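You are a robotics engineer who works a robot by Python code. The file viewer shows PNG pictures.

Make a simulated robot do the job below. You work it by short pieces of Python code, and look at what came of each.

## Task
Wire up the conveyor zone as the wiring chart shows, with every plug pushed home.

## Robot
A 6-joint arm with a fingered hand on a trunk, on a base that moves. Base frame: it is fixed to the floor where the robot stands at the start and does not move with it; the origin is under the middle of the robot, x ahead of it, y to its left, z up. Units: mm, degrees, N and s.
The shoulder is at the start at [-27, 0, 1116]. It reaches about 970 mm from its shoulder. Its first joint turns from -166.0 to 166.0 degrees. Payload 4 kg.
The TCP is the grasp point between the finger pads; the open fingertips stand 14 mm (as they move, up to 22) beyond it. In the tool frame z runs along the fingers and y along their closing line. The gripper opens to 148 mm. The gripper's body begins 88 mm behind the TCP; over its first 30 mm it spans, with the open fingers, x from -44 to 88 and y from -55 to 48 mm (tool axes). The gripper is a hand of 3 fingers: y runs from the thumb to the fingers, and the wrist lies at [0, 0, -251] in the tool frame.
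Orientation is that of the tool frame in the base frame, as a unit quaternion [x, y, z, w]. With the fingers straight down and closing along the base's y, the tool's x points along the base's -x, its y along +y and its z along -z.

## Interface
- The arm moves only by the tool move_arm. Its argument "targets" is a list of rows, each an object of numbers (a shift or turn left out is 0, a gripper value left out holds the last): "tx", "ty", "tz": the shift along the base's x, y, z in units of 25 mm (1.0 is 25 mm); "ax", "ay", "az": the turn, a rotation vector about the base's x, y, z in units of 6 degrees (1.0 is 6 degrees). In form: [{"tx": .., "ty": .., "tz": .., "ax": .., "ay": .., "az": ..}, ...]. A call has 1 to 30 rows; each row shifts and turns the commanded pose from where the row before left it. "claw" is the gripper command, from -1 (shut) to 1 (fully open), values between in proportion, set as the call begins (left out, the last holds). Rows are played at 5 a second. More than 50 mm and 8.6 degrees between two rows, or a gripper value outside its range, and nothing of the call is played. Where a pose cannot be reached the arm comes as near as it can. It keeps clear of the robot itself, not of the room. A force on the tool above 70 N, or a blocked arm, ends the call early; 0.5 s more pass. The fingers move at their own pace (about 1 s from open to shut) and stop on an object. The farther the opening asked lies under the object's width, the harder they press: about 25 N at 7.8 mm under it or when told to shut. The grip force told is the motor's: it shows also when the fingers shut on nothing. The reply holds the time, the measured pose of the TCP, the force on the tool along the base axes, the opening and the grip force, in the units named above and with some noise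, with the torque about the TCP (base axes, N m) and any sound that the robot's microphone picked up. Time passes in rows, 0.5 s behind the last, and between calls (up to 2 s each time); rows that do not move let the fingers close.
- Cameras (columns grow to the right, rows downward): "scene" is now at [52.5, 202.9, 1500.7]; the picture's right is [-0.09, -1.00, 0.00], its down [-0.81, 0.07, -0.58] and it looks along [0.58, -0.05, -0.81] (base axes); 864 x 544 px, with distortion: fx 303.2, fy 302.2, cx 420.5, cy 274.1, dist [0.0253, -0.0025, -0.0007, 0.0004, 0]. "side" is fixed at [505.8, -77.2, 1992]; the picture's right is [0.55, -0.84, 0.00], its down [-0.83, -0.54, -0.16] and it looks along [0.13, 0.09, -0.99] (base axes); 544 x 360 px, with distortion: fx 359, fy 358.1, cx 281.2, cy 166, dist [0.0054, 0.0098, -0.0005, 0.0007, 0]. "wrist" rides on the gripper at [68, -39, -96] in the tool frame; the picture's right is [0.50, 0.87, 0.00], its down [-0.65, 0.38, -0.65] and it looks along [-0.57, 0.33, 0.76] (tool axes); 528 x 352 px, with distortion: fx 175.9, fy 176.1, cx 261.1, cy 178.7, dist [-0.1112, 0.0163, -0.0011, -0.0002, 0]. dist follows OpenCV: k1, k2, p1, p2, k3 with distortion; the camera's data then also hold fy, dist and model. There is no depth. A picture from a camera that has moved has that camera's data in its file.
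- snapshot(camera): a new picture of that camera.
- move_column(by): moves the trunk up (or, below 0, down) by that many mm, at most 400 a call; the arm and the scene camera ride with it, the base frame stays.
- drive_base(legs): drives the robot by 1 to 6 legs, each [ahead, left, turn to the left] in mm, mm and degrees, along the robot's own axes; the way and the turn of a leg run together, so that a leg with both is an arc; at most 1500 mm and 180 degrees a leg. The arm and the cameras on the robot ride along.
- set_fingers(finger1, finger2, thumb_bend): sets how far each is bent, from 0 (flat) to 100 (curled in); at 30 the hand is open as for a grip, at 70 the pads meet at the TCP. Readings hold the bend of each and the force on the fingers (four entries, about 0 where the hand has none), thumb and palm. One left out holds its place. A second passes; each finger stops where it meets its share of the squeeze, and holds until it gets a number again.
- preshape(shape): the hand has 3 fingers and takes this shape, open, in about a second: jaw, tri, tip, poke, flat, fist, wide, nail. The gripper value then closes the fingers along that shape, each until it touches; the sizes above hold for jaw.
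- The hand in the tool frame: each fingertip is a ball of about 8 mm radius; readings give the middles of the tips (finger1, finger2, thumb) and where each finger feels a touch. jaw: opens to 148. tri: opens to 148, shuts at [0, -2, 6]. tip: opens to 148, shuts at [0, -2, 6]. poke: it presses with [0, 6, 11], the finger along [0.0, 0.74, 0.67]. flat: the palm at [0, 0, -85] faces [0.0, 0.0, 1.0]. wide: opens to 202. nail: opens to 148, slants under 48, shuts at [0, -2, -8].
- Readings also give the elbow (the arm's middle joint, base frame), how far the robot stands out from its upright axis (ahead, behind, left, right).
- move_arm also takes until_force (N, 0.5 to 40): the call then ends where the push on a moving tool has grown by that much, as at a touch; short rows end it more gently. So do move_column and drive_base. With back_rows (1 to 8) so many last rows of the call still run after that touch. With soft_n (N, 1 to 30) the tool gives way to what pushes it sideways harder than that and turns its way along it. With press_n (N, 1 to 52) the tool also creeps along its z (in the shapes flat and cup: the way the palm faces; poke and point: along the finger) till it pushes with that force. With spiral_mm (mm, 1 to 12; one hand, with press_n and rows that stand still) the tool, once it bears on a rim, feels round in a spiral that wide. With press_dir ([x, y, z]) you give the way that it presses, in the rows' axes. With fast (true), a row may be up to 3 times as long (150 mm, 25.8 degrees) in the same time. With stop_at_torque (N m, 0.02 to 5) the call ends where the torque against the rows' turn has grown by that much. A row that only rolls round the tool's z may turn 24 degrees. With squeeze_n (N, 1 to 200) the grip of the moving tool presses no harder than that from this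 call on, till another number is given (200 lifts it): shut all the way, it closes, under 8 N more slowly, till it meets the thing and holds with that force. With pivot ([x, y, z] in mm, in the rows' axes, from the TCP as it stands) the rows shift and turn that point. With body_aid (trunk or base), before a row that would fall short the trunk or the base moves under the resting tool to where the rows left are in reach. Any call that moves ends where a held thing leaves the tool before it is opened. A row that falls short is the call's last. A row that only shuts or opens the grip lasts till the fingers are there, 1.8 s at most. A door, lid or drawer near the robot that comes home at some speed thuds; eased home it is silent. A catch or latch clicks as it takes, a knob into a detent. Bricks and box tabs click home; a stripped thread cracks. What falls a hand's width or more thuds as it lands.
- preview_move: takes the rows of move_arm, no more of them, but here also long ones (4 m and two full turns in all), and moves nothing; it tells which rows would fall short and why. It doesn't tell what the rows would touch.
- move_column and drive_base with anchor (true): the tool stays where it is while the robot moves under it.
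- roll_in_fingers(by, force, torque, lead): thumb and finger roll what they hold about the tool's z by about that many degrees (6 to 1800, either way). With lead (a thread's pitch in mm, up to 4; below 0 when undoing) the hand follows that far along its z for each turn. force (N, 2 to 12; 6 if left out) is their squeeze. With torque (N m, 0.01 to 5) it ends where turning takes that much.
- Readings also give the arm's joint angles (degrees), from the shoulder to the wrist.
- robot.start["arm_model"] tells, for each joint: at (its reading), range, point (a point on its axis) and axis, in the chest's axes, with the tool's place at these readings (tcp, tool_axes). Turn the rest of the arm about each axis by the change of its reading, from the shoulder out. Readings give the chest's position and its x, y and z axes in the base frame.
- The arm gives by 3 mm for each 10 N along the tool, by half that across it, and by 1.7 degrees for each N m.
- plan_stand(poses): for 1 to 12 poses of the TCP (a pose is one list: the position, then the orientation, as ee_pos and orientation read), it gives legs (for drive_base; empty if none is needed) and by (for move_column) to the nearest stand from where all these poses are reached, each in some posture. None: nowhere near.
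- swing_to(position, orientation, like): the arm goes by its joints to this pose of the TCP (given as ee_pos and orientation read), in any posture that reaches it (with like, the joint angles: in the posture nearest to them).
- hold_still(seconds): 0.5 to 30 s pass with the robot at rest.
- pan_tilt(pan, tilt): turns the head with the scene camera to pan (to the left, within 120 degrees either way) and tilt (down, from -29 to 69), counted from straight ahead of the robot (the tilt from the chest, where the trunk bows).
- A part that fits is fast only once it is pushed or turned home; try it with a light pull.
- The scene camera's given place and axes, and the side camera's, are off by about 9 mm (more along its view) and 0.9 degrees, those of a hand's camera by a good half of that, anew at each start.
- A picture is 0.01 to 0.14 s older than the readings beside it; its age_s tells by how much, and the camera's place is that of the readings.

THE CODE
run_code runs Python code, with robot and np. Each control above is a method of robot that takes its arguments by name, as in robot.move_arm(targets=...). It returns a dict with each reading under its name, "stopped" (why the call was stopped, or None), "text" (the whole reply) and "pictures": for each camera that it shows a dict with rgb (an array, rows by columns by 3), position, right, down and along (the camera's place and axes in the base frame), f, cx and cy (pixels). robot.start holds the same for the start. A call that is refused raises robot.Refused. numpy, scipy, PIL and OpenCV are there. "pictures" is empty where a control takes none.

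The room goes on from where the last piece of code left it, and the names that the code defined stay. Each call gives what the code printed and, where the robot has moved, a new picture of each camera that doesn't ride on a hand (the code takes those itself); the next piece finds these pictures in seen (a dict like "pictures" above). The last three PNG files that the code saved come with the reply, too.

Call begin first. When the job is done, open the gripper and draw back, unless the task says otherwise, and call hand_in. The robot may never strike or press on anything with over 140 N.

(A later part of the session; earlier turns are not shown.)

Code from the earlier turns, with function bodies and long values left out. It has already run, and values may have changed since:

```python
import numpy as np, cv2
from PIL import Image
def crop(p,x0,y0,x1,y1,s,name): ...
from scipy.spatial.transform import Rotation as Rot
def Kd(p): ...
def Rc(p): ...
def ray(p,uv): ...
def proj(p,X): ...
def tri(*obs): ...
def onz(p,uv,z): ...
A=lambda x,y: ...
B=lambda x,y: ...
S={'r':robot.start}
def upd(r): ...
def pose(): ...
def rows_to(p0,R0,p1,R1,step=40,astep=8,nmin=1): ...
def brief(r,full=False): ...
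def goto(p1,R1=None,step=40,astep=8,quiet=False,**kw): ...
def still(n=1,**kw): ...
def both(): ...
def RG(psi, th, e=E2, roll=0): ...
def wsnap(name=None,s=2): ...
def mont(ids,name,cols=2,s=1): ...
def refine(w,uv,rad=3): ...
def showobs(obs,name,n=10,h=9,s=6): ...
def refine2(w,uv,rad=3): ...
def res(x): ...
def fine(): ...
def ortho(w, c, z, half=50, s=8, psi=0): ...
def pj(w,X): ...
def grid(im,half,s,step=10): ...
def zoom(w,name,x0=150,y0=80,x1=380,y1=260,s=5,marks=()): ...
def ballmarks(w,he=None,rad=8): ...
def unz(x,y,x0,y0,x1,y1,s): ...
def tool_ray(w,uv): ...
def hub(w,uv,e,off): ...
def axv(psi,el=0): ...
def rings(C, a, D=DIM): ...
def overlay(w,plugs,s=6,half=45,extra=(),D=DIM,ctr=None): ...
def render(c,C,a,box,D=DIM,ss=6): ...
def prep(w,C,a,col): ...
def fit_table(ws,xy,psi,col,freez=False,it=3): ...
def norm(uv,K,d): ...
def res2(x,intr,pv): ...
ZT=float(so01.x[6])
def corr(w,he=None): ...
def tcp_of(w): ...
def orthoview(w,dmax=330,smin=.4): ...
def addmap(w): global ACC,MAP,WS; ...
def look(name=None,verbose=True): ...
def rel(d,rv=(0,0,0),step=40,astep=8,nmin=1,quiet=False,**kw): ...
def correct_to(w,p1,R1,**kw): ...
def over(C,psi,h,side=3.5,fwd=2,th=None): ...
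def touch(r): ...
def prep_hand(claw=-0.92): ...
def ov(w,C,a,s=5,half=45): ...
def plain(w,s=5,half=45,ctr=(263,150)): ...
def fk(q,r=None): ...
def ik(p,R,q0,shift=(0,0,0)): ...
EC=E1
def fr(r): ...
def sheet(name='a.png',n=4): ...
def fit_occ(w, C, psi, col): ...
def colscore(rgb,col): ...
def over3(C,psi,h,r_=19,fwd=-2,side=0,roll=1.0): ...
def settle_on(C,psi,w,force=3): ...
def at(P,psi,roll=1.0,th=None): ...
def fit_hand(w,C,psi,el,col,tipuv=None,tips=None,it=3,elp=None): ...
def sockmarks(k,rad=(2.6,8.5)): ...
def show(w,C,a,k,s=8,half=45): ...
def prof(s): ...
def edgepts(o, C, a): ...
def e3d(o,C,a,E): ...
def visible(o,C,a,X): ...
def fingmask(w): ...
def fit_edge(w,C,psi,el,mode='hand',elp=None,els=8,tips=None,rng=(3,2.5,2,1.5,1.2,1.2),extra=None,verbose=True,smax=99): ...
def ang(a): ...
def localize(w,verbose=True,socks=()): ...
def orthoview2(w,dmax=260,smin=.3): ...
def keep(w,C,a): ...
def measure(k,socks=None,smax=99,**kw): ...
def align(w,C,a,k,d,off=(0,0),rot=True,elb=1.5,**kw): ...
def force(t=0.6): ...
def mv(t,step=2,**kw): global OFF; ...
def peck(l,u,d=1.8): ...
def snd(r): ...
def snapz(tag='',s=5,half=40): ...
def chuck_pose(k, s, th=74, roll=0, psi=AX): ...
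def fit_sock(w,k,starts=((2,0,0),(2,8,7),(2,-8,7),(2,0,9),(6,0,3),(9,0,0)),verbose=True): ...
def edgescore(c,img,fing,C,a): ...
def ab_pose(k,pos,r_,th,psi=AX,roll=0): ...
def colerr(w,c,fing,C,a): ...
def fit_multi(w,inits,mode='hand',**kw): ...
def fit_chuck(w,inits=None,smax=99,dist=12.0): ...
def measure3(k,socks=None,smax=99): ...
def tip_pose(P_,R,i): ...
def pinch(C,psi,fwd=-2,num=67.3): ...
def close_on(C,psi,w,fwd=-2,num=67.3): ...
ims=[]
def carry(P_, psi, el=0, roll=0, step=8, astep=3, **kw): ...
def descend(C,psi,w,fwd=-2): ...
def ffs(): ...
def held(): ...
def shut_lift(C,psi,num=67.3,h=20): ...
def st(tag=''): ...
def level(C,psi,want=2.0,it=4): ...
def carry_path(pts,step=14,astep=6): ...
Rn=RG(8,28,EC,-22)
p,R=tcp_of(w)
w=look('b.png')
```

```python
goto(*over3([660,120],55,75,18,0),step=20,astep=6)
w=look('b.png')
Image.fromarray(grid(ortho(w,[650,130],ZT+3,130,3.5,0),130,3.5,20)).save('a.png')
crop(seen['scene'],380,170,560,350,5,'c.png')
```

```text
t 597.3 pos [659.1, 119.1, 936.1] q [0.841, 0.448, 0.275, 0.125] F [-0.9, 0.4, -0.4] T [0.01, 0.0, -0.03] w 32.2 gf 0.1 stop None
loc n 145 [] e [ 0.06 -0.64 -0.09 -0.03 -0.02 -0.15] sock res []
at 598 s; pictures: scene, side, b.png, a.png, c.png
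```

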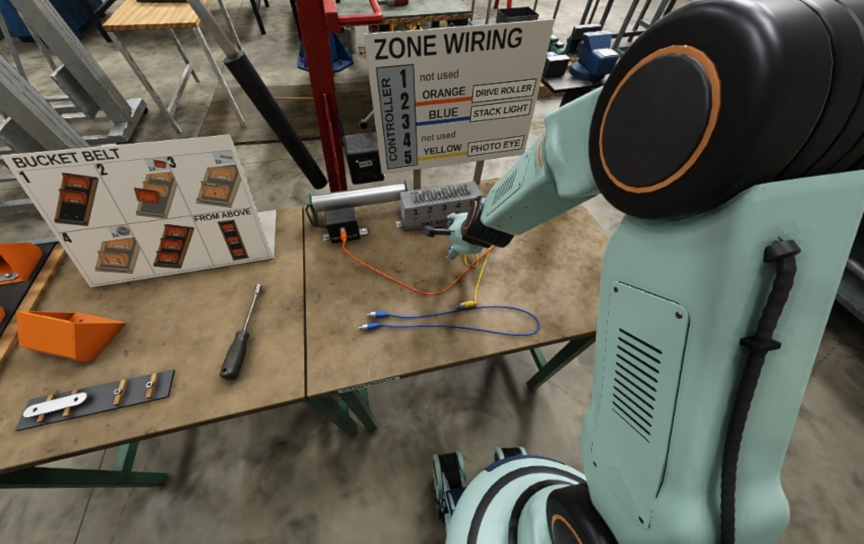

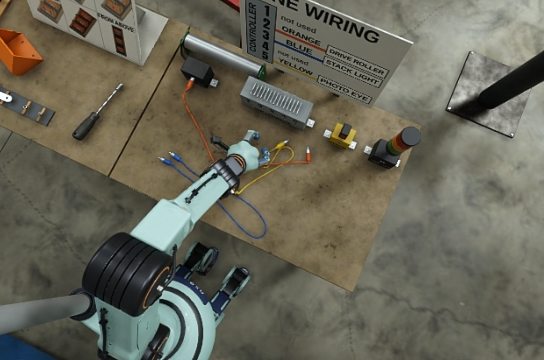

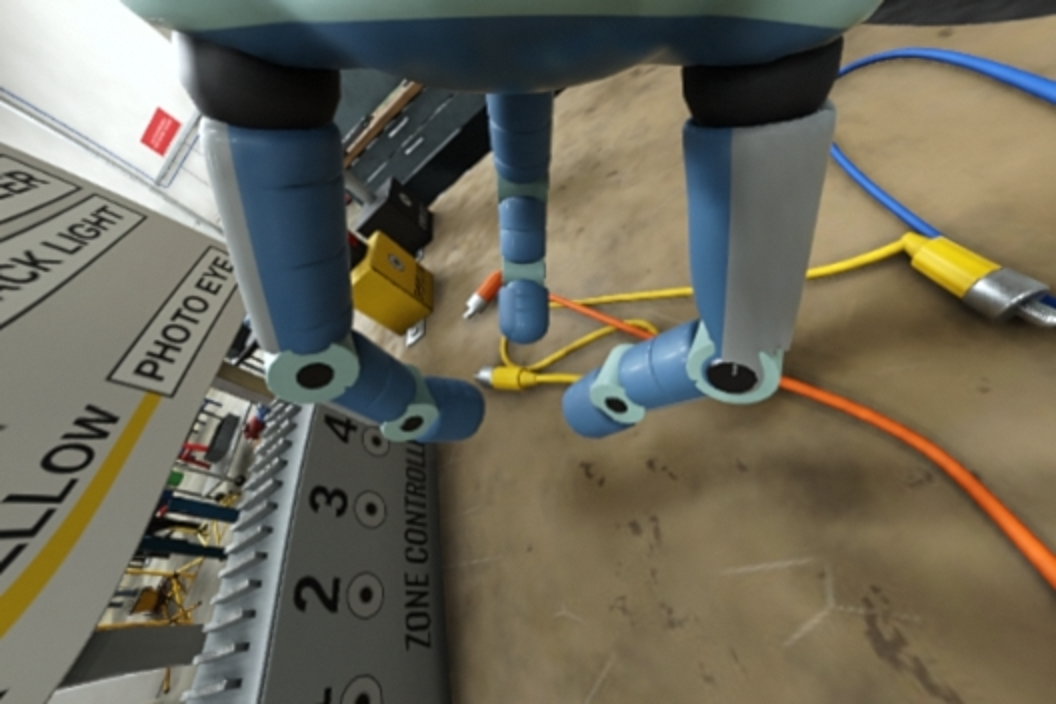

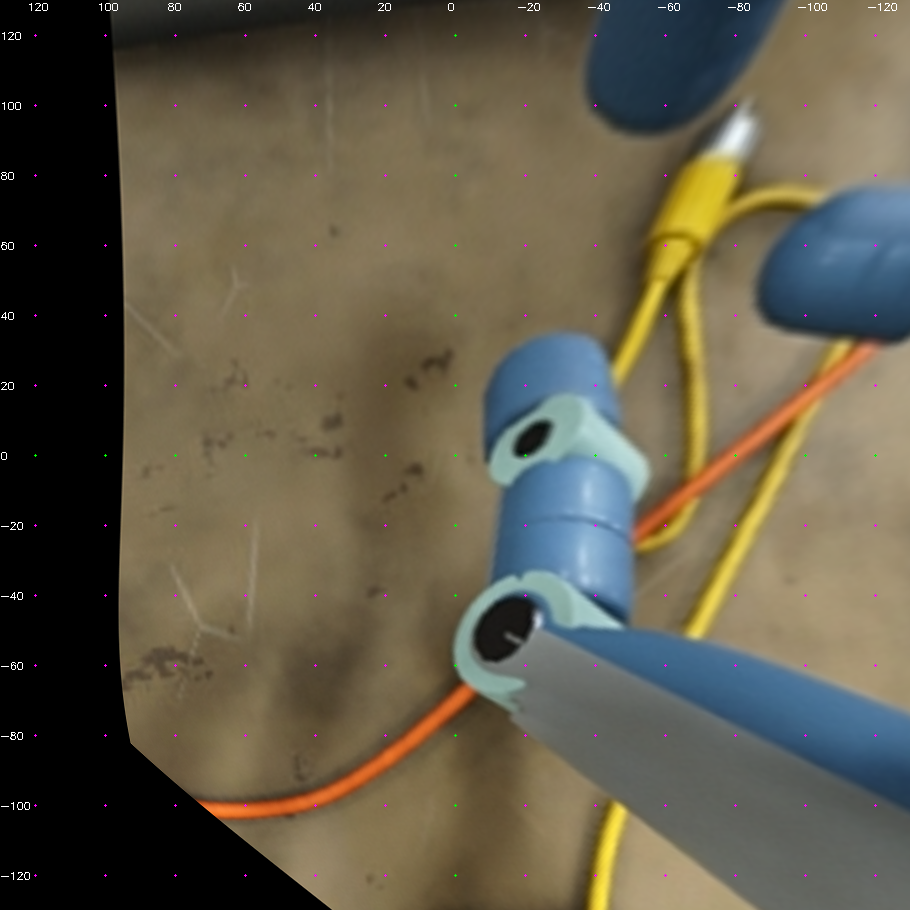

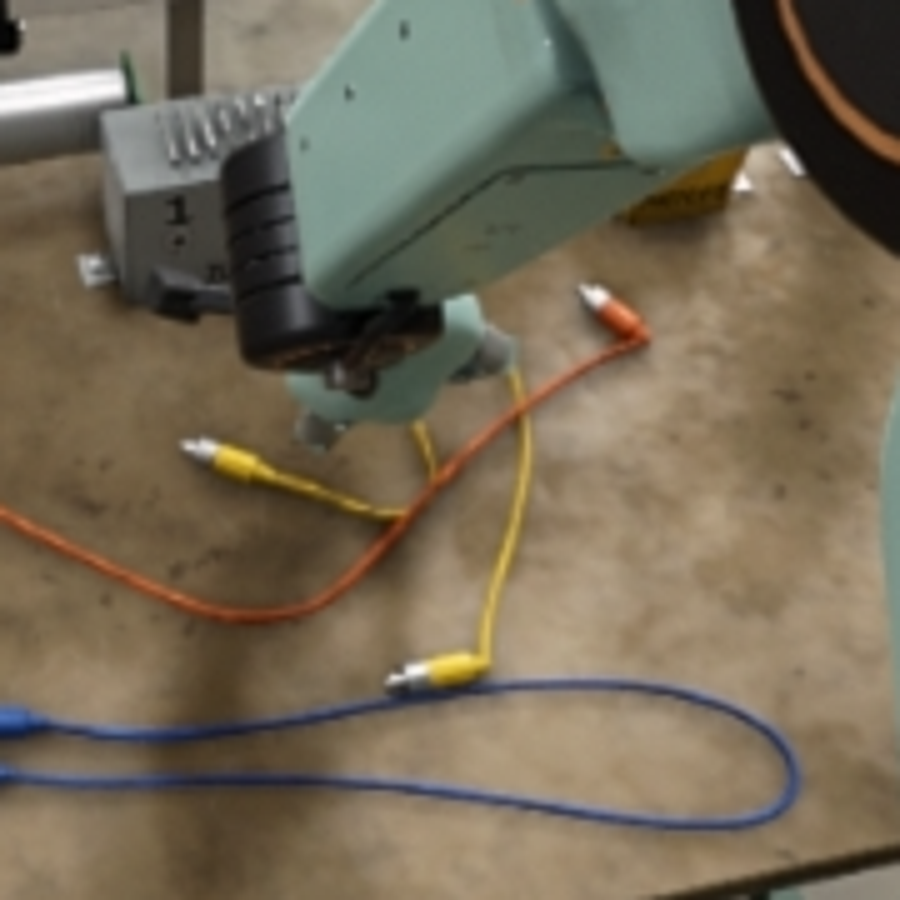

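```python
COL='orange'; ims.clear()
goto(*over3([745,-45],40,50,18,0),step=20,astep=6)
w=look('b.png')
Image.fromarray(grid(ortho(w,[735,-25],ZT+7,70,5,0),70,5,10)).save('a.png')
```

```text
t 600.5 pos [746.6, -43.6, 929.6] q [0.744, 0.518, 0.421, -0.046] F [0.4, 0.2, 0.5] T [0.01, -0.02, -0.02] w 32.2 gf 0.1 stop None
loc n 60 [] e [ 0.27  0.93 -1.87 -0.11 -0.14 -0.04] sock res []
at 601 s; pictures: scene, side, b.png, a.png
```

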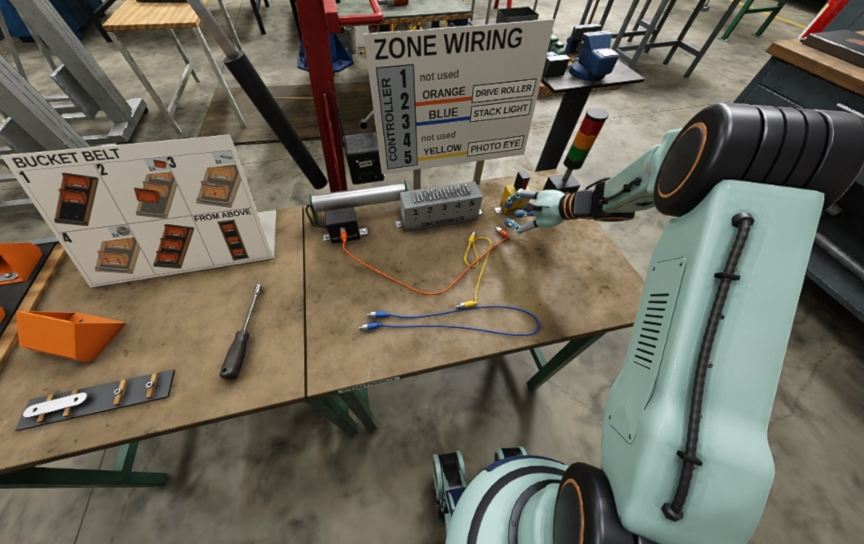

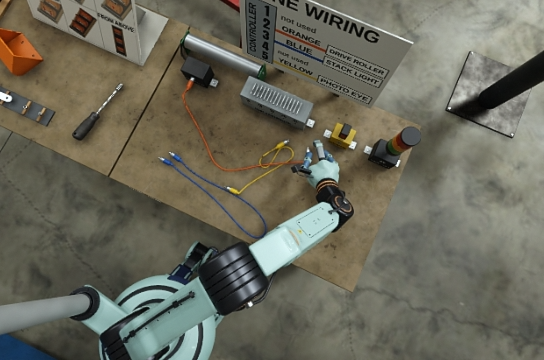

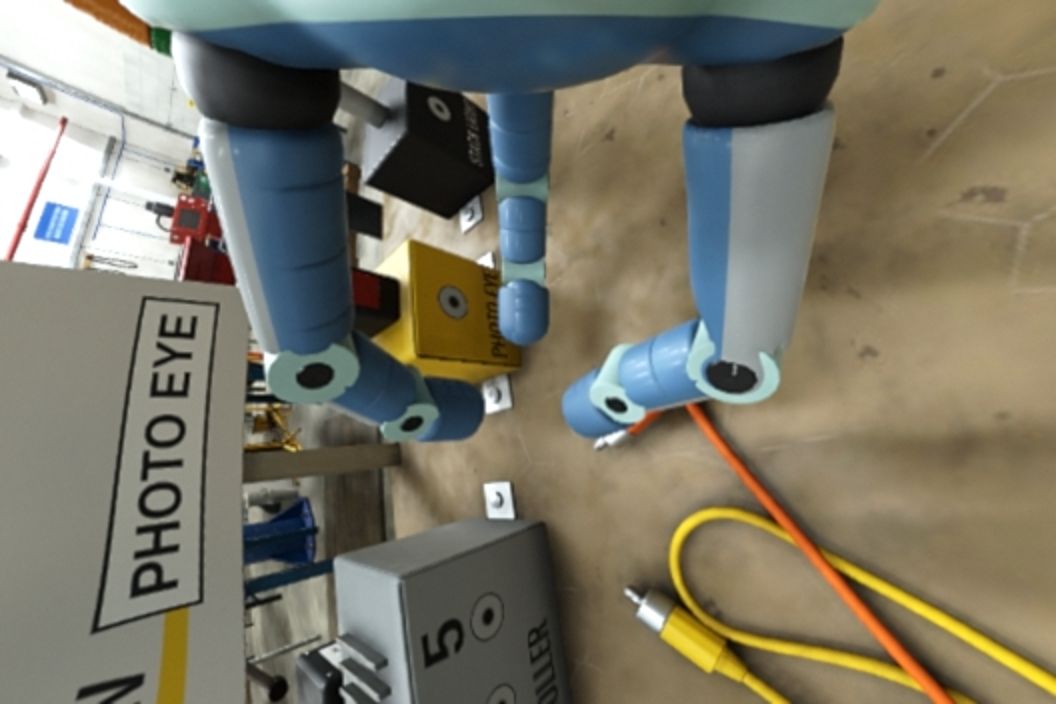

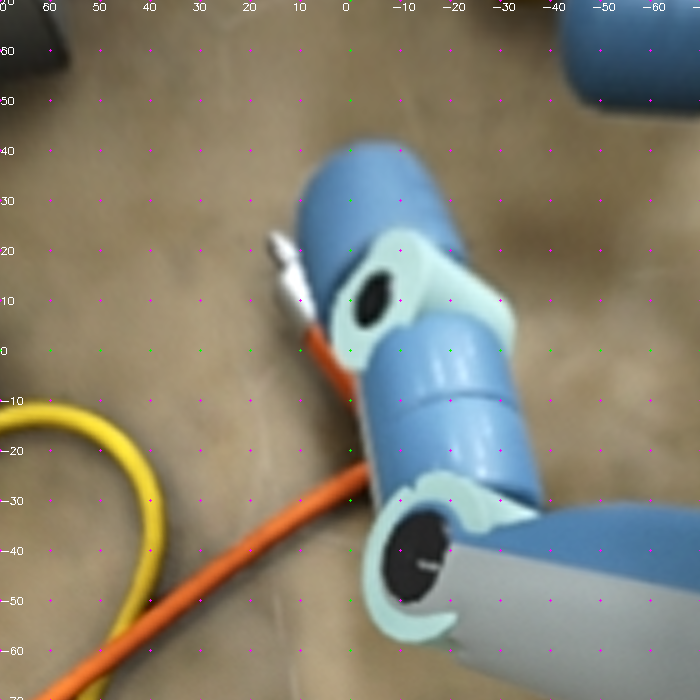

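```python
def straddle(C,psi,w,fwd=-2,pre=65.2):
    C=np.array([C[0],C[1],ZT+7.3])
    r=still(2,claw=-0.62,squeeze_n=200)
    correct_to(w,*over3(C,psi,15,18,fwd,roll=2),step=12,astep=6,quiet=True); w=look(verbose=False)
    C2,a2=fit_table_multi(w,C,psi); ims.append(ov(w,C2,a2,4,50))
    return C2,ang(a2)[0],w
def fit_table_multi(w,C,psi):
    return fit_multi(w,[(np.array([C[0],C[1],ZT+7.3])+axv(psi)*u+axv(psi+90)*v,psi+dp,0) for u,v,dp in ((0,0,0),(3,0,0),(-3,0,0),(0,3,0),(0,-3,0),(0,0,7),(0,0,-7))],'table')
def seat(C,psi,w,fwd=-2,pre=65.2):
    correct_to(w,*over3(C,psi,6,18,fwd,roll=2),step=4,astep=4,quiet=True); w=look(verbose=False)
    C2,a2=fit_edge(w,C,psi,0,'table'); ims.append(ov(w,C2,a2,4,50))
    if np.linalg.norm(C2-C)<3: C,psi=C2,ang(a2)[0]
    correct_to(w,*over3(C,psi,3.5,18,fwd,roll=2.0),step=2,quiet=True)
    r=upd(robot.set_fingers(finger1=64,finger2=pre,thumb_bend=pre)); st('pre')
    r=rel([0,0,-6],step=.8,until_force=4.5,quiet=True); st('down'); print(touch(r))
    if not r['stopped']: r=rel([0,0,-3],step=.8,until_force=max(1,4.5-ffs()[1:].sum()),quiet=True); st('down2')
    level(C,psi)
    w=look(verbose=False); st('look'); print(touch(S['r']))
    C,a=fit_edge(w,C,psi,0,'table'); ims.append(ov(w,C,a,4,50))
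    return C,ang(a)[0],w
ims.clear()
C,psi,w=straddle([732,-28],35,w)
sheet('a.png',2)
```

```text
scores [1.87, 1.87, 1.86, 1.86, 1.86, 1.85]
C [731.25 -28.71 868.3 ] psi 36.2 el 0.1 tips axial [-2.7 -1.7] dist [23.8, 24.8] up [14.3 15.7] n 120 rms 0.37 sd [0.1 0.1 0.1 0.4 0.2]
at 604 s; pictures: scene, side, a.png
```

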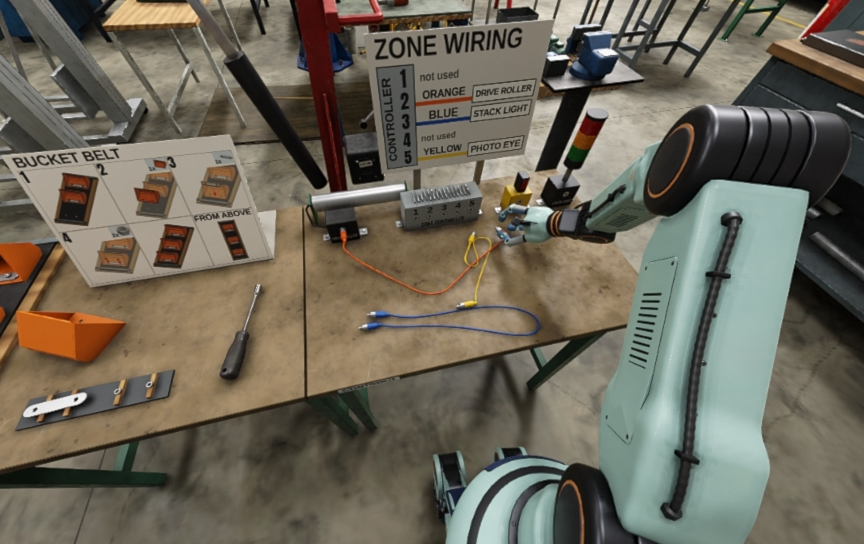

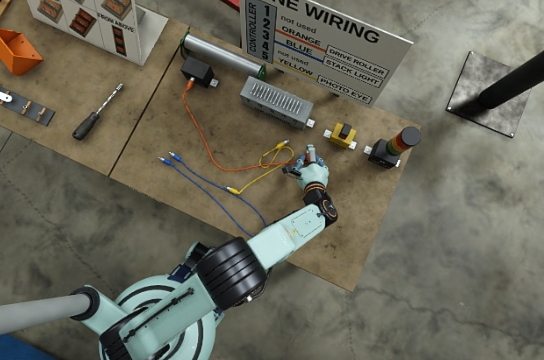

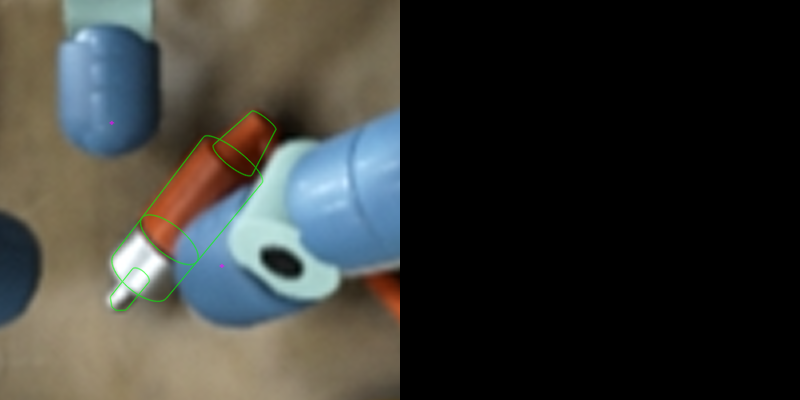

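```python
def shut_test(C,psi,num,n=3):
    r=upd(robot.set_fingers(finger2=num,thumb_bend=num)); st('shut'); print(touch(r))
    r=rel([0,0,6],step=2,quiet=True); st('lift'); print(touch(r))
    for i in range(n):
        w=look(verbose=False); st('hold'); print(touch(S['r']))
        if i==0: C2,a2=fit_multi(w,[(C+[0,0,4]+axv(psi)*u,psi+dp,0) for u in (0,2) for dp in (-4,0,4)])
        else: C2,a2=fit_edge(w,C2,*ang(a2),'hand')
        keep(w,C2,a2); p,R=tcp_of(w); ims.append(overlay(w,[(C2,a2)],4,50,[p+R.apply(w['tips'])],ctr=np.array([265.,152.])))
        if i<n-1: upd(robot.hold_still(seconds=1.5))
    return w,C2,a2
ims.clear()
C,psi,w=seat(C,psi,w)
if ffs()[1:].min()>1:
    w,C,a=shut_test(C,psi,68.2)
sheet('a.png',3)
```

```text
C [734.91 -25.86 868.31] psi 35.7 el 0.1 tips axial [-8.3 -8.4] dist [19.6, 19.6] up [3.9 5.3] n 146 rms 0.33 sd [0.1 0.1 0.1 0.3 0.2]
pre 607.1 F [0.8, 0.4, -0.8] ff [0.  0.  0.1] bend [64.0, 65.0, 65.0] tips [[-15.1, 9.0, 6.1], [0.2, -16.8, 6.2]] z [12.2 13.5] gap 30.0 None
down 609.4 F [0.9, -0.6, 3.7] ff [0.  2.  0.9] bend [64.0, 65.0, 66.0] tips [[-15.0, 7.7, 6.4], [0.3, -17.0, 7.2]] z [6.4 7.5] gap 29.1 stopped in row 8: the force on the tool chang
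['touch: [-, [-23.0, 5.7, 11.5], [-5.5, -17.8, 15.5]]']
level 610.2 F [-0.3, 0.6, 0.8] ff [0.1 0.9 0. ] bend [64.0, 63.0, 64.0] tips [[-17.4, 10.7, 6.8], [-0.2, -16.7, 5.8]] z [7.1 9.7] gap 32.4 stopped in row 1: the held thing left the too
level 611.0 F [-0.4, -0.2, 2.7] ff [0.  0.  1.4] bend [64.0, 65.0, 65.0] tips [[-13.8, 9.9, 7.0], [-0.2, -16.7, 5.8]] z [9.  8.8] gap 29.9 None
level 611.9 F [0.1, -0.9, 2.1] ff [0.1 0.4 0.5] bend [64.0, 65.0, 63.0] tips [[-15.2, 9.1, 5.4], [0.7, -19.3, 4.8]] z [7.2 8.3] gap 32.6 None
level 612.6 F [0.4, -0.5, 2.3] ff [0.  1.9 0.1] bend [64.0, 65.0, 66.0] tips [[-13.7, 9.1, 6.1], [0.0, -15.6, 6.1]] z [8.2 9.3] gap 28.2 None
look 613.3 F [0.0, 0.0, 4.6] ff [0.  4.4 0.1] bend [64.0, 65.0, 65.0] tips [[-15.4, 7.2, 5.8], [0.5, -16.7, 6.0]] z [ 7.9 10.6] gap 28.7 None
['touch: [-, [-22.0, 7.1, 10.7], -]']
C [735.65 -26.55 868.29] psi 31.9 el 0.1 tips axial [-8.  -8.8] dist [13.9, 14.9] up [-0.2  2.6] n 122 rms 0.40 sd [0.2 0.1 0.1 0.4 0.2]
at 613 s; pictures: scene, side, a.png
```

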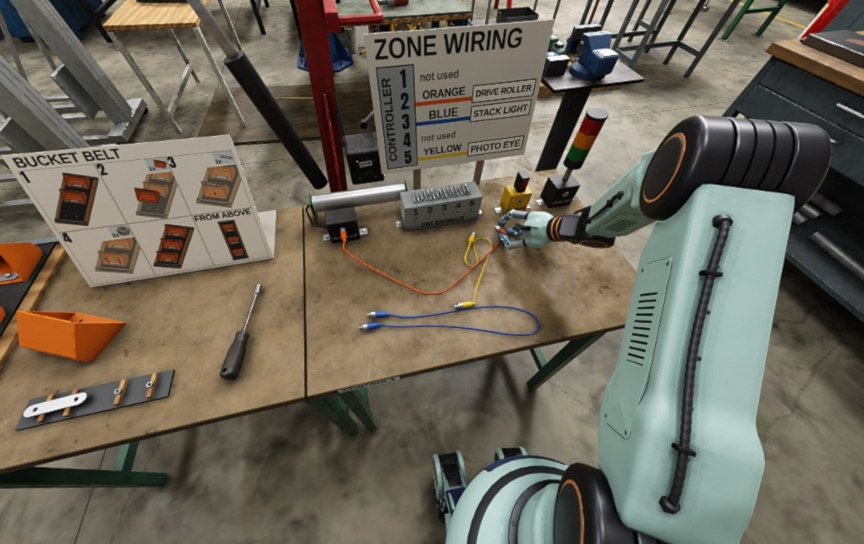

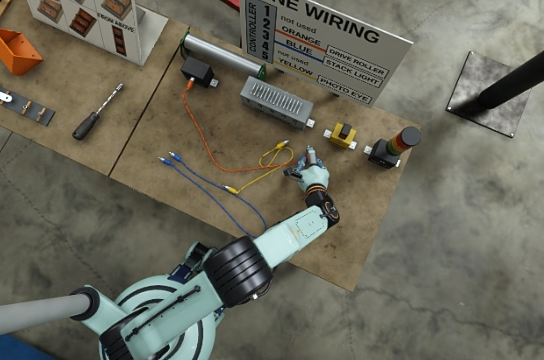

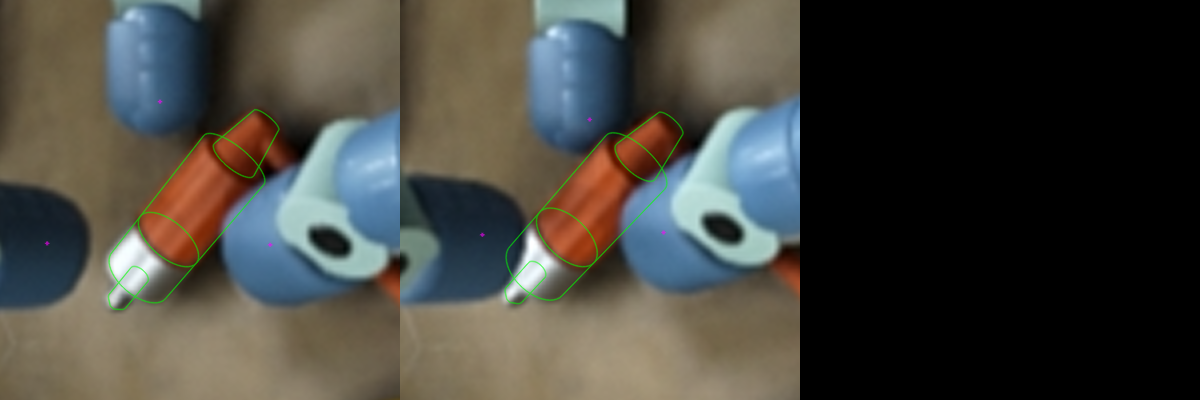

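```python
def level(C,psi,want=1.2,it=4):
    for i in range(it):
        upd(robot.hold_still(seconds=.5)); f=ffs()[1:]; st('lv')
        if f.min()>=want and f.sum()>=4: break
        if f.sum()<5.5: rel([0,0,-.6],quiet=True); continue
        sgn=1 if f[0]<f[1] else -1
        p,R=pose(); T=p+R.apply(S['r']['fingertips']); piv=(T[2]+T[1])/2
        dR=Rot.from_rotvec(axv(psi)*np.radians(1.2*sgn))
        rel(piv+dR.apply(p-piv)-p,np.degrees(dR.as_rotvec()),quiet=True)
def reseat(C,psi,fwd=-2,roll=1.5):
    rel([0,0,3.5],step=2,quiet=True); w=look(verbose=False)
    C,a=fit_edge(w,C,psi,0,'table'); psi=ang(a)[0]
    correct_to(w,*over3(C,psi,3,18,fwd,roll=roll),step=2,astep=2,quiet=True)
    r=rel([0,0,-6],step=.8,until_force=4.5,quiet=True); st('down'); print(touch(r))
    level(C,psi)
    w=look(verbose=False); st('look'); print(touch(S['r']))
    C,a=fit_edge(w,C,psi,0,'table'); ims.append(ov(w,C,a,4,50))
    return C,ang(a)[0],w
ims.clear()
C,psi,w=reseat(C,psi,-3)
if ffs()[1:].min()>1:
    w,C,a=shut_test(C,psi,68.2)
sheet('a.png',2)
```

```text
C [736.03 -26.17 868.3 ] psi 33.0 el 0.1 tips axial [-6.3 -8.5] dist [14.6, 16.1] up [3.6 5.1] n 126 rms 0.37 sd [0.2 0.1 0.1 0.4 0.2]
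down 618.2 F [-1.2, -0.4, 4.4] ff [0.  0.7 3.1] bend [64.0, 65.0, 65.0] tips [[-14.4, 8.6, 6.1], [0.4, -17.2, 6.5]] z [7.7 8.1] gap 29.7 stopped in row 8: the force on the tool chang
['touch: [-, [-22.9, 6.3, 11.6], [-5.1, -19.6, 16.4]]']
lv 618.7 F [-0.5, -0.4, 0.8] ff [0.1 0.6 0.2] bend [64.0, 65.0, 66.0] tips [[-14.9, 10.3, 5.7], [-0.2, -16.1, 6.1]] z [8.4 8.6] gap 30.2 None
lv 620.1 F [-1.4, 0.1, 3.4] ff [0.  1.1 2.5] bend [64.0, 65.0, 63.0] tips [[-14.9, 8.4, 4.9], [0.0, -18.7, 5.0]] z [8.4 8.6] gap 30.9 None
lv 621.8 F [-1.4, 0.6, 1.9] ff [0.  0.  1.9] bend [64.0, 61.0, 64.0] tips [[-16.1, 15.4, 9.4], [0.5, -18.6, 4.8]] z [7.3 9.2] gap 38.1 None
lv 623.0 F [0.1, 1.1, 2.1] ff [0.1 0.4 2.5] bend [64.0, 65.0, 64.0] tips [[-14.6, 8.2, 5.9], [0.5, -18.6, 4.8]] z [8.  9.2] gap 30.8 None
look 624.2 F [-0.3, 0.4, 5.1] ff [0.1 2.3 2.8] bend [64.0, 65.0, 64.0] tips [[-14.6, 8.2, 5.9], [0.5, -18.6, 4.8]] z [7.9 9.1] gap 30.8 None
['touch: [-, [-21.9, 8.9, 10.9], [-5.3, -19.4, 14.2]]']
C [735.78 -26.81 868.29] psi 26.4 el 0.1 tips axial [-1.5 -6. ] dist [14.3, 16.3] up [0.8 2. ] n 124 rms 0.37 sd [0.2 0.1 0.1 0.4 0.2]
shut 625.3 F [0.5, -0.2, 5.4] ff [0.1 9.6 9.3] bend [64.0, 65.0, 70.0] tips [[-13.1, 8.1, 7.6], [0.3, -12.8, 7.9]] z [7.8 9.1] gap 24.8 None
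['touch: [-, [-12.0, 2.9, 10.1], [-3.8, -10.3, 10.5]]']
lift 626.5 F [0.9, 0.2, 1.0] ff [0.1 7.9 6.7] bend [64.0, 65.0, 69.0] tips [[-16.0, 3.7, 7.9], [0.8, -14.9, 8.7]] z [ 8.9 13.1] gap 25.1 None
['touch: [-, [-14.8, 0.8, 11.6], [-5.0, -12.3, 8.0]]']
hold 627.0 F [-0.5, 0.3, 0.1] ff [0.  2.8 3.2] bend [64.0, 71.0, 70.0] tips [[0.0, 14.0, 2.0], [0.1, -11.1, 8.4]] z [26.9 13.9] gap 25.9 None
['touch: [-, [-0.9, 8.0, 5.3], [-0.8, -6.3, 8.6]]']
   scores [0.68, 0.36, 0.35, 0.34, 0.13, -0.02]
C [739.3  -26.46 876.34] psi 40.2 el 4.8 tips axial [ 0.8 -0.5] dist [15.6, 11.5] up [11.1 -2. ] n 127 rms 0.46 sd [1.  0.3 1.  1.5 1.8]
hold 630.2 F [-0.4, -0.5, 1.2] ff [0.  3.6 1.2] bend [64.0, 63.0, 70.0] tips [[-18.4, 6.2, 10.1], [-0.1, -11.1, 8.8]] z [ 7.1 14. ] gap 25.2 None
['touch: [-, [-18.4, 0.9, 15.0], [-6.1, -9.3, 9.2]]']
C [744.29 -24.3  872.47] psi 33.4 el 8.2 tips axial [-11.6  -6.9] dist [12.5, 12.3] up [-4.1  2.9] n 98 rms 0.35 sd [0.5 0.2 0.6 1.5 2.2]
hold 632.5 F [-0.6, -0.7, 1.9] ff [0. 3. 1.] bend [64.0, 63.0, 70.0] tips [[-18.1, 6.9, 9.2], [0.3, -11.2, 7.8]] z [ 7.2 13.9] gap 25.8 None
['touch: [-, [-19.7, 2.3, 15.1], [-6.2, -7.8, 9.5]]']
C [745.4  -24.05 871.03] psi 30.3 el 0.7 tips axial [-12.   -9.8] dist [12.9, 13.0] up [-2.3  4.6] n 100 rms 0.44 sd [0.6 0.2 0.6 1.  1.4]
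at 633 s; pictures: scene, side, a.png
```

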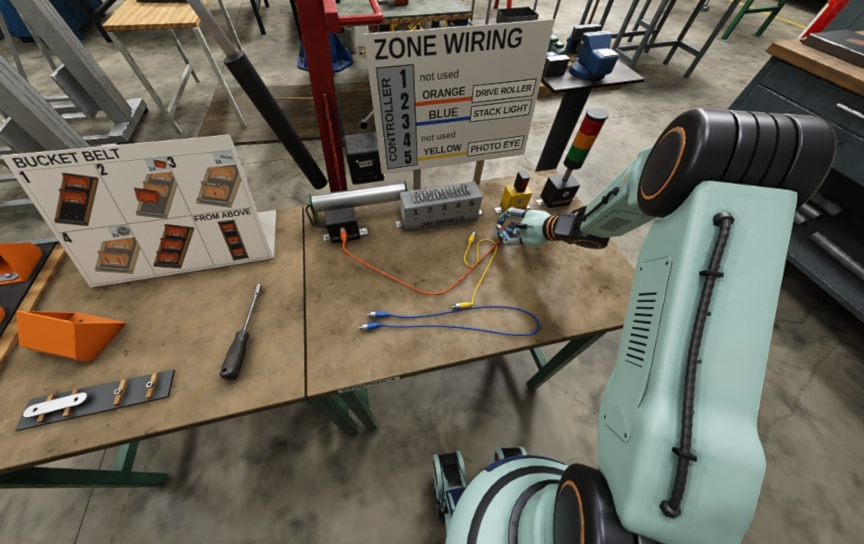

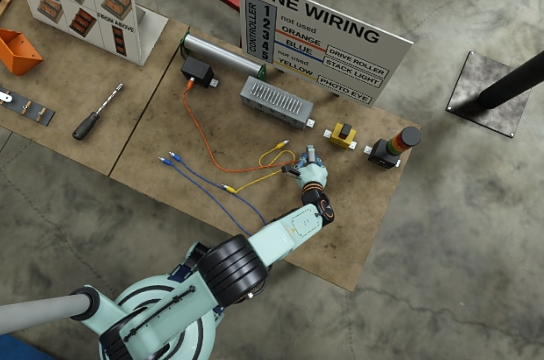

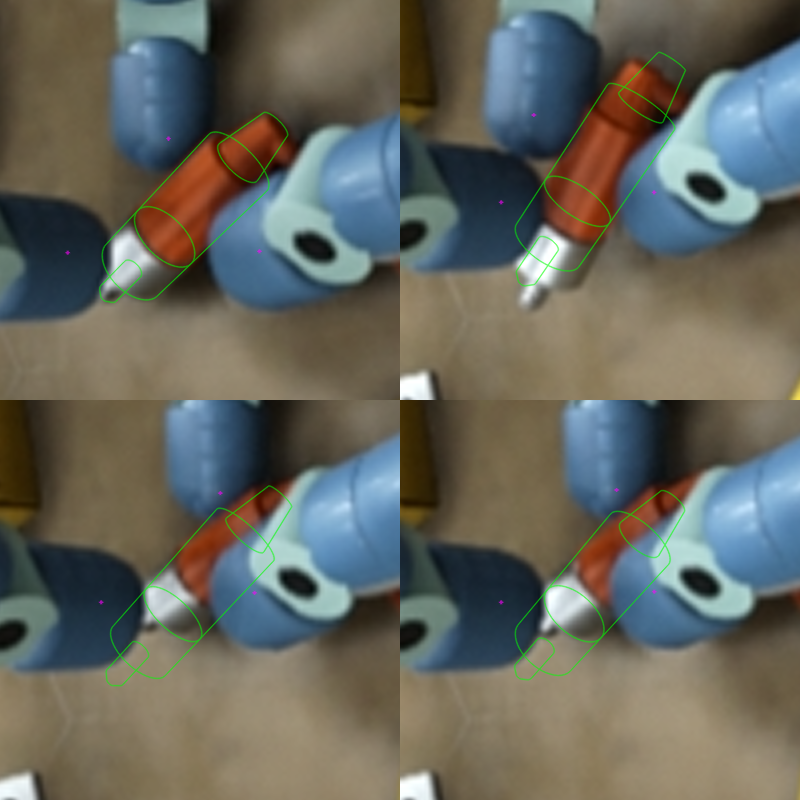

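```python
rel([0,0,-3],step=1.5,quiet=True)
r=still(3,claw=-0.55); st('open')
rel([0,0,40],step=12,quiet=True)
goto([640,-60,1040],RG(20,40,EC),step=30,astep=6)
ims.clear()
for sh in ('tip','nail','jaw'):
    r=upd(robot.preshape(shape=sh)); print(sh,r['fingertips'])
    for cl in (-0.4,-0.7,-0.85,-1):
        r=still(4,claw=cl,squeeze_n=8); print('  ',cl,r['gripper_width'],r['bend'],r['fingertips'],ffs())
        if cl in(-0.7,-1): w=wsnap(); im=plain(w,2,100,(263,150)); cv2.putText(im,sh+str(cl),(5,20),0,.6,(0,255,0),2); ims.append(im)
r=upd(robot.preshape(shape='tri')); r=still(5,claw=-0.55,squeeze_n=200)
sheet('a.png',2)
```

```text
open 635.6 F [-0.3, 0.1, 2.0] ff [0.  1.4 0.7] bend [61.0, 62.0, 61.0] tips [[-19.5, 11.6, 4.8], [0.1, -24.2, 6.4]] z [8.4 7.8] gap 40.8 None
t 638.7 pos [641.6, -60.5, 1039.9] q [0.852, 0.396, 0.34, 0.031] F [-0.6, 0.7, -0.2] T [-0.01, 0.0, 0.01] w 33.6 gf 0.1 stop None
tip [[70.0, 40.4, 6.7], [-70.0, 39.7, 6.4], [0.0, -79.3, 6.9]]
   -0.4 44.7 [58.0, 58.0, 58.0] [[25.8, 15.3, 5.9], [-26.0, 15.4, 5.7], [0.8, -29.9, 6.5]] [0.1 0.1 0. ]
   -0.7 22.7 [65.0, 65.0, 64.0] [[15.2, 9.8, 5.0], [-15.2, 9.1, 5.0], [-0.4, -18.7, 4.5]] [0.  0.1 0. ]
   -0.85 9.5 [67.0, 67.0, 68.0] [[12.0, 7.0, 5.9], [-12.7, 5.5, 6.6], [0.2, -13.1, 6.4]] [0. 0. 0.]
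   -1 0.0 [70.0, 70.0, 70.0] [[6.0, 4.6, 6.2], [-5.9, 4.2, 6.1], [0.0, -6.7, 5.8]] [0.  0.1 0. ]
nail [[68.1, 38.7, 7.1], [-68.0, 38.5, 7.1], [-0.3, -79.2, 7.7]]
   -0.4 43.4 [62.0, 62.0, 51.0] [[25.7, 14.8, -8.2], [-25.2, 13.9, -8.1], [0.9, -30.8, -7.8]] [0.1 0.  0.1]
   -0.7 22.0 [70.0, 70.0, 57.0] [[15.2, 8.6, -8.8], [-16.4, 8.6, -8.9], [-0.3, -18.8, -8.4]] [0. 0. 0.]
   -0.85 10.4 [72.0, 72.0, 61.0] [[10.9, 7.2, -8.2], [-11.2, 7.0, -7.9], [0.0, -13.0, -7.4]] [0. 0. 0.]
   -1 0.0 [74.0, 75.0, 65.0] [[5.6, 4.6, -7.2], [-6.6, 3.9, -8.0], [-0.1, -5.4, -8.5]] [0. 0. 0.]
jaw [[66.0, 37.6, 8.3], [-66.1, 37.6, 7.7], [-0.1, -77.0, 6.2]]
   -0.4 45.6 [58.0, 58.0, 58.0] [[25.7, 15.4, 5.1], [-26.1, 14.7, 5.0], [-0.4, -30.0, 6.0]] [0.1 0.  0. ]
   -0.7 21.6 [65.0, 65.0, 64.0] [[15.5, 8.9, 5.9], [-15.5, 9.0, 6.2], [0.1, -18.6, 6.2]] [0. 0. 0.]
   -0.85 11.2 [67.0, 67.0, 67.0] [[12.1, 6.6, 6.1], [-12.1, 7.7, 5.8], [0.3, -14.1, 5.2]] [0.1 0.  0. ]
   -1 0.0 [70.0, 70.0, 70.0] [[5.6, 4.2, 7.3], [-5.6, 4.2, 6.0], [0.4, -6.5, 6.3]] [0.1 0.  0. ]
at 671 s; pictures: scene, side, a.png
```

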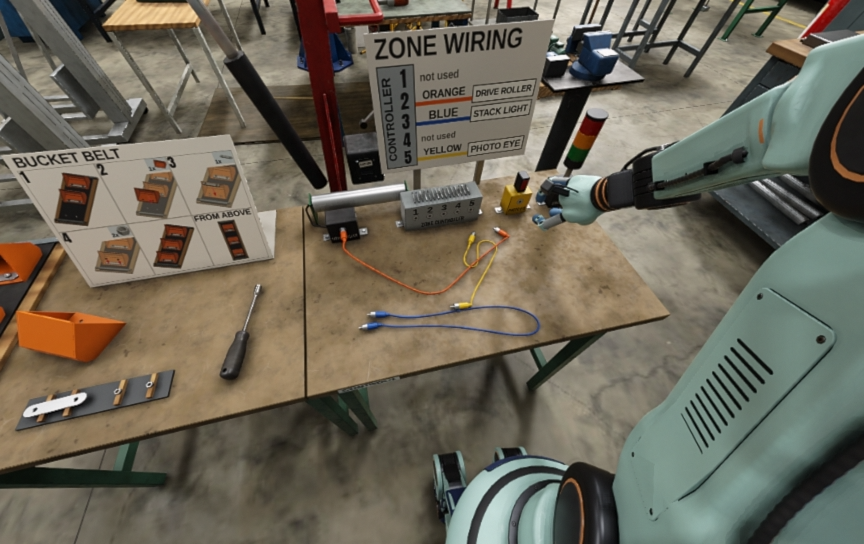

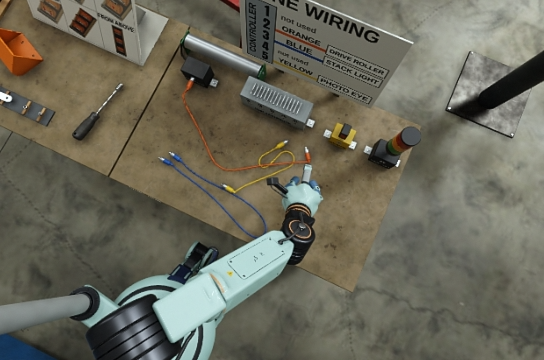

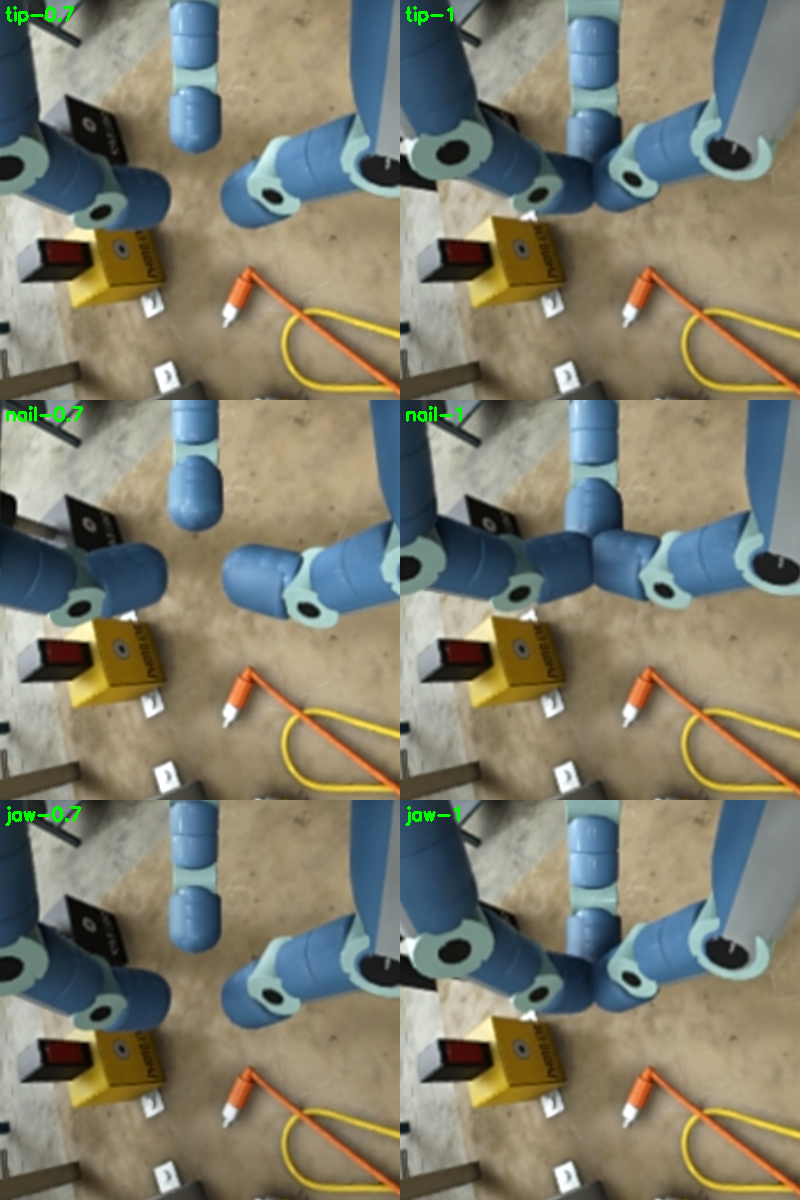

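```python
ims.clear()
goto(*over3([725,-15],25,45,18,0),step=25,astep=6)
w=look('b.png')
Image.fromarray(grid(ortho(w,[735,-25],ZT+7,70,5,0),70,5,10)).save('a.png')
```

```text
t 672.3 pos [724.9, -13.2, 925.2] q [0.804, 0.417, 0.424, 0.012] F [0.2, -0.1, -0.7] T [0.03, 0.01, -0.03] w 33.2 gf 0.0 stop None
loc n 50 [] e [-0.51 -0.14 -1.31 -0.03 -0.01 -0.02] sock res []
at 673 s; pictures: scene, side, b.png, a.png
```

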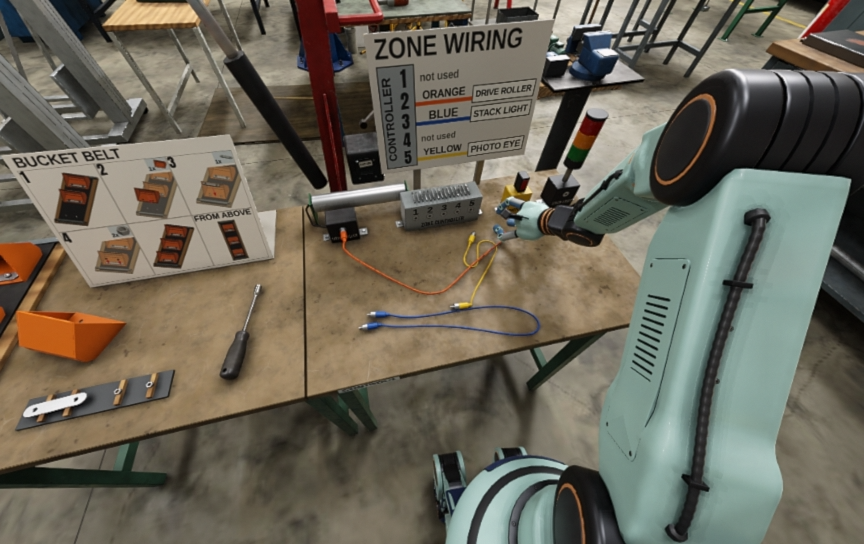

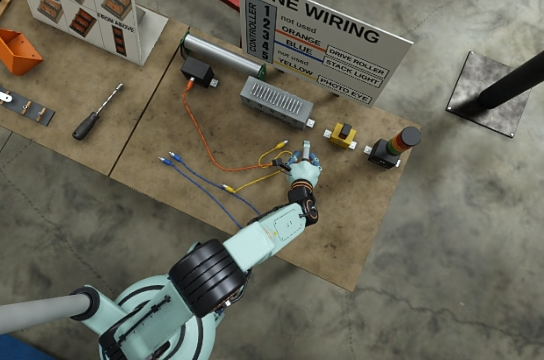

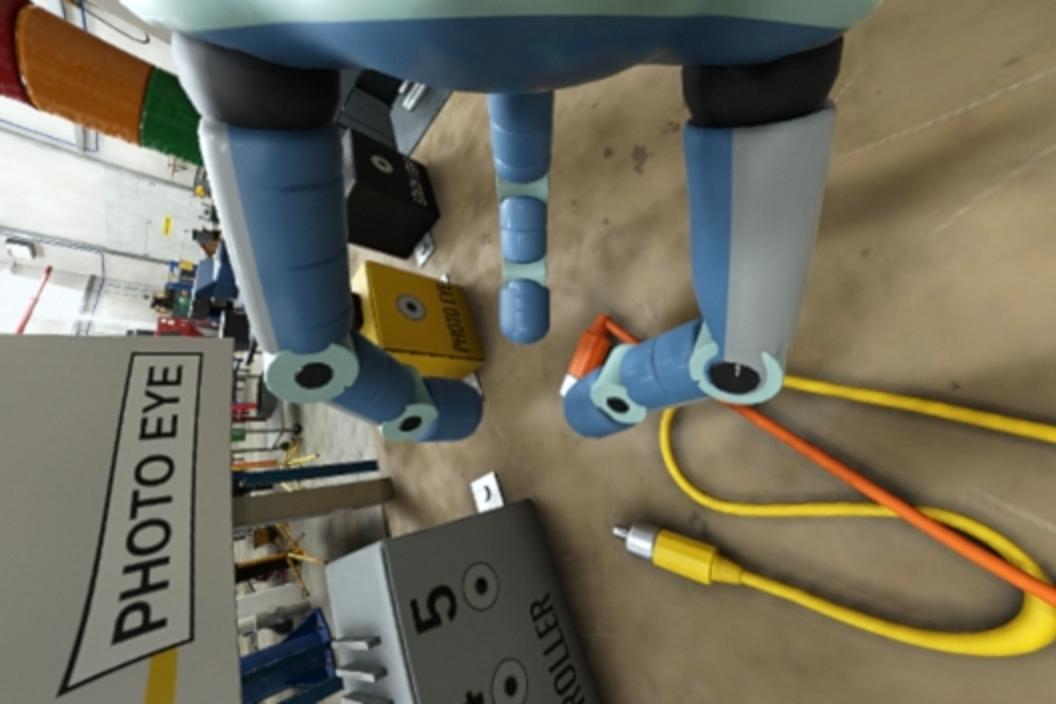

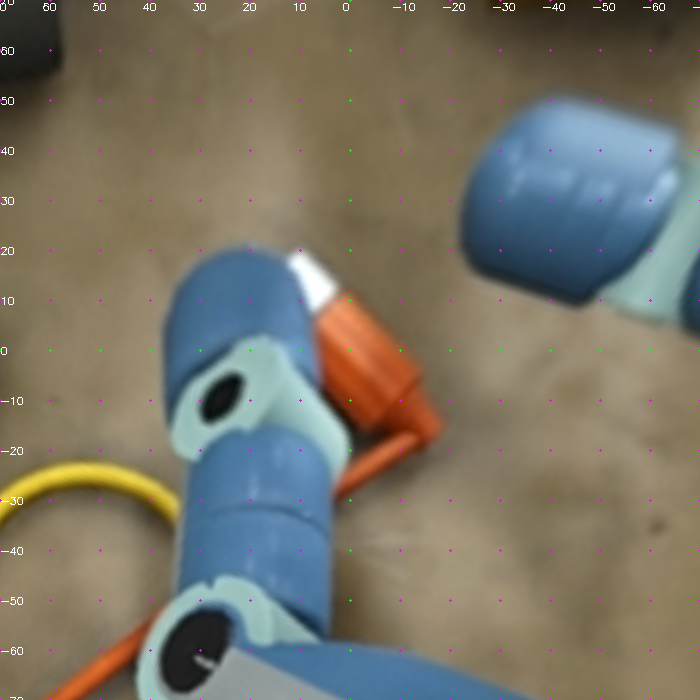

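```python
def seat(C,psi,w,fwd=-2,pre=65.0,roll=1.7):
    for h in (7,):
        correct_to(w,*over3(C,psi,h,18,fwd,roll=roll),step=4,astep=4,quiet=True); w=look(verbose=False)
        C2,a2=fit_table_multi(w,C,psi); ims.append(ov(w,C2,a2,4,50))
        if np.linalg.norm(C2-C)<8: C,psi=C2,ang(a2)[0]
    correct_to(w,*over3(C,psi,3.5,18,fwd,roll=roll),step=2,astep=3,quiet=True)
    r=upd(robot.set_fingers(finger1=64,finger2=pre,thumb_bend=pre)); st('pre')
    r=rel([0,0,-7.2],step=.8,until_force=5,quiet=True); st('down'); print(touch(r))
    for i in range(3):
        w=look(verbose=False); st('look'); f=ffs()[1:]
        if f.min()>1.2 or f.sum()>7.5: break
        rel([0,0,-.7],quiet=True)
    print(touch(S['r']))
    C,a=fit_edge(w,C,psi,0,'table'); ims.append(ov(w,C,a,4,50))
    return C,ang(a)[0],w
ims.clear()
C,psi,w=straddle([733,-27],42,w)
C,psi,w=seat(C,psi,w)
if ffs()[1:].min()>1:
    w,C,a=shut_test(C,psi,67.3,2)
sheet('a.png',3)
```

```text
scores [1.8, 1.78, 1.78, 1.78, 1.77, 1.77]
C [731.21 -26.22 868.29] psi 44.4 el 0.0 tips axial [-4.3 -2.3] dist [24.2, 24.4] up [13.8 15.1] n 122 rms 0.44 sd [0.1 0.1 0.1 0.4 0.2]
   scores [1.84, 1.84, 1.84, 1.84, 1.84, 1.84]
C [732.39 -25.59 868.3 ] psi 45.6 el 0.1 tips axial [-5.6 -4.8] dist [19.5, 21.5] up [5.7 6.5] n 142 rms 0.32 sd [0.1 0.1 0.1 0.3 0.2]
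pre 678.4 F [1.1, -0.7, -0.4] ff [0.  0.  0.1] bend [64.0, 65.0, 65.0] tips [[-15.3, 8.7, 5.8], [-0.2, -17.1, 6.1]] z [11.5 12.3] gap 29.9 None
down 681.0 F [0.8, -0.8, 4.7] ff [0.  1.9 2.5] bend [64.0, 65.0, 66.0] tips [[-14.2, 6.8, 6.7], [-0.2, -18.4, 7.1]] z [8.  8.2] gap 28.8 stopped in row 9: the force on the tool chang
['touch: [-, [-22.6, 6.2, 11.1], [-5.0, -19.8, 16.4]]']
look 681.5 F [1.0, -1.0, 4.5] ff [0.1 1.7 2.5] bend [64.0, 65.0, 66.0] tips [[-14.2, 6.8, 6.7], [-0.2, -18.4, 7.1]] z [8.  8.2] gap 28.8 None
['touch: [-, [-22.4, 5.6, 10.9], [-5.6, -20.2, 16.2]]']
C [735.32 -22.47 868.3 ] psi 47.5 el 0.1 tips axial [-6.4 -5.5] dist [13.5, 15.3] up [0.6 0.8] n 137 rms 0.44 sd [0.2 0.1 0.1 0.4 0.2]
shut 682.5 F [0.5, -0.4, -0.2] ff [0.1 7.3 7.3] bend [64.0, 66.0, 67.0] tips [[-9.8, 10.4, 7.3], [0.2, -11.7, 5.1]] z [10.1 10.5] gap 24.4 None
['touch: [-, [-9.3, 4.5, 7.6], [-1.7, -7.4, 7.2]]']
lift 683.4 F [0.2, -0.6, -0.3] ff [0.1 7.4 7.4] bend [64.0, 66.0, 67.0] tips [[-9.8, 10.4, 7.3], [0.2, -11.7, 5.1]] z [15.4 15.6] gap 24.4 None
['touch: [-, [-8.7, 5.6, 7.3], [-1.9, -7.2, 7.5]]']
hold 683.9 F [0.6, -0.8, -0.8] ff [0.  7.2 7.4] bend [64.0, 66.0, 67.0] tips [[-9.8, 10.4, 7.3], [0.2, -11.7, 5.1]] z [15.4 15.7] gap 24.4 None
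['touch: [-, [-9.4, 4.7, 6.4], [-2.1, -7.1, 6.6]]']
   scores [1.87, 1.86, 1.85, 1.84, 1.21, 1.18]
C [737.94 -20.76 875.  ] psi 58.3 el 0.4 tips axial [-7.6 -5.4] dist [12.4, 12.1] up [1.6 2. ] n 131 rms 0.44 sd [0.5 0.1 0.5 0.7 0.9]
hold 685.9 F [-0.3, 0.6, -0.8] ff [0.  7.3 7.3] bend [64.0, 66.0, 67.0] tips [[-9.8, 10.4, 7.3], [0.2, -11.7, 5.1]] z [15.4 15.7] gap 24.4 None
['touch: [-, [-8.9, 5.6, 7.3], [-1.8, -7.1, 6.8]]']
C [737.8  -20.77 875.2 ] psi 58.6 el 0.3 tips axial [-7.5 -5.2] dist [12.4, 12.0] up [1.4 1.7] n 130 rms 0.42 sd [0.5 0.1 0.5 0.8 0.9]
at 686 s; pictures: scene, side, a.png
```

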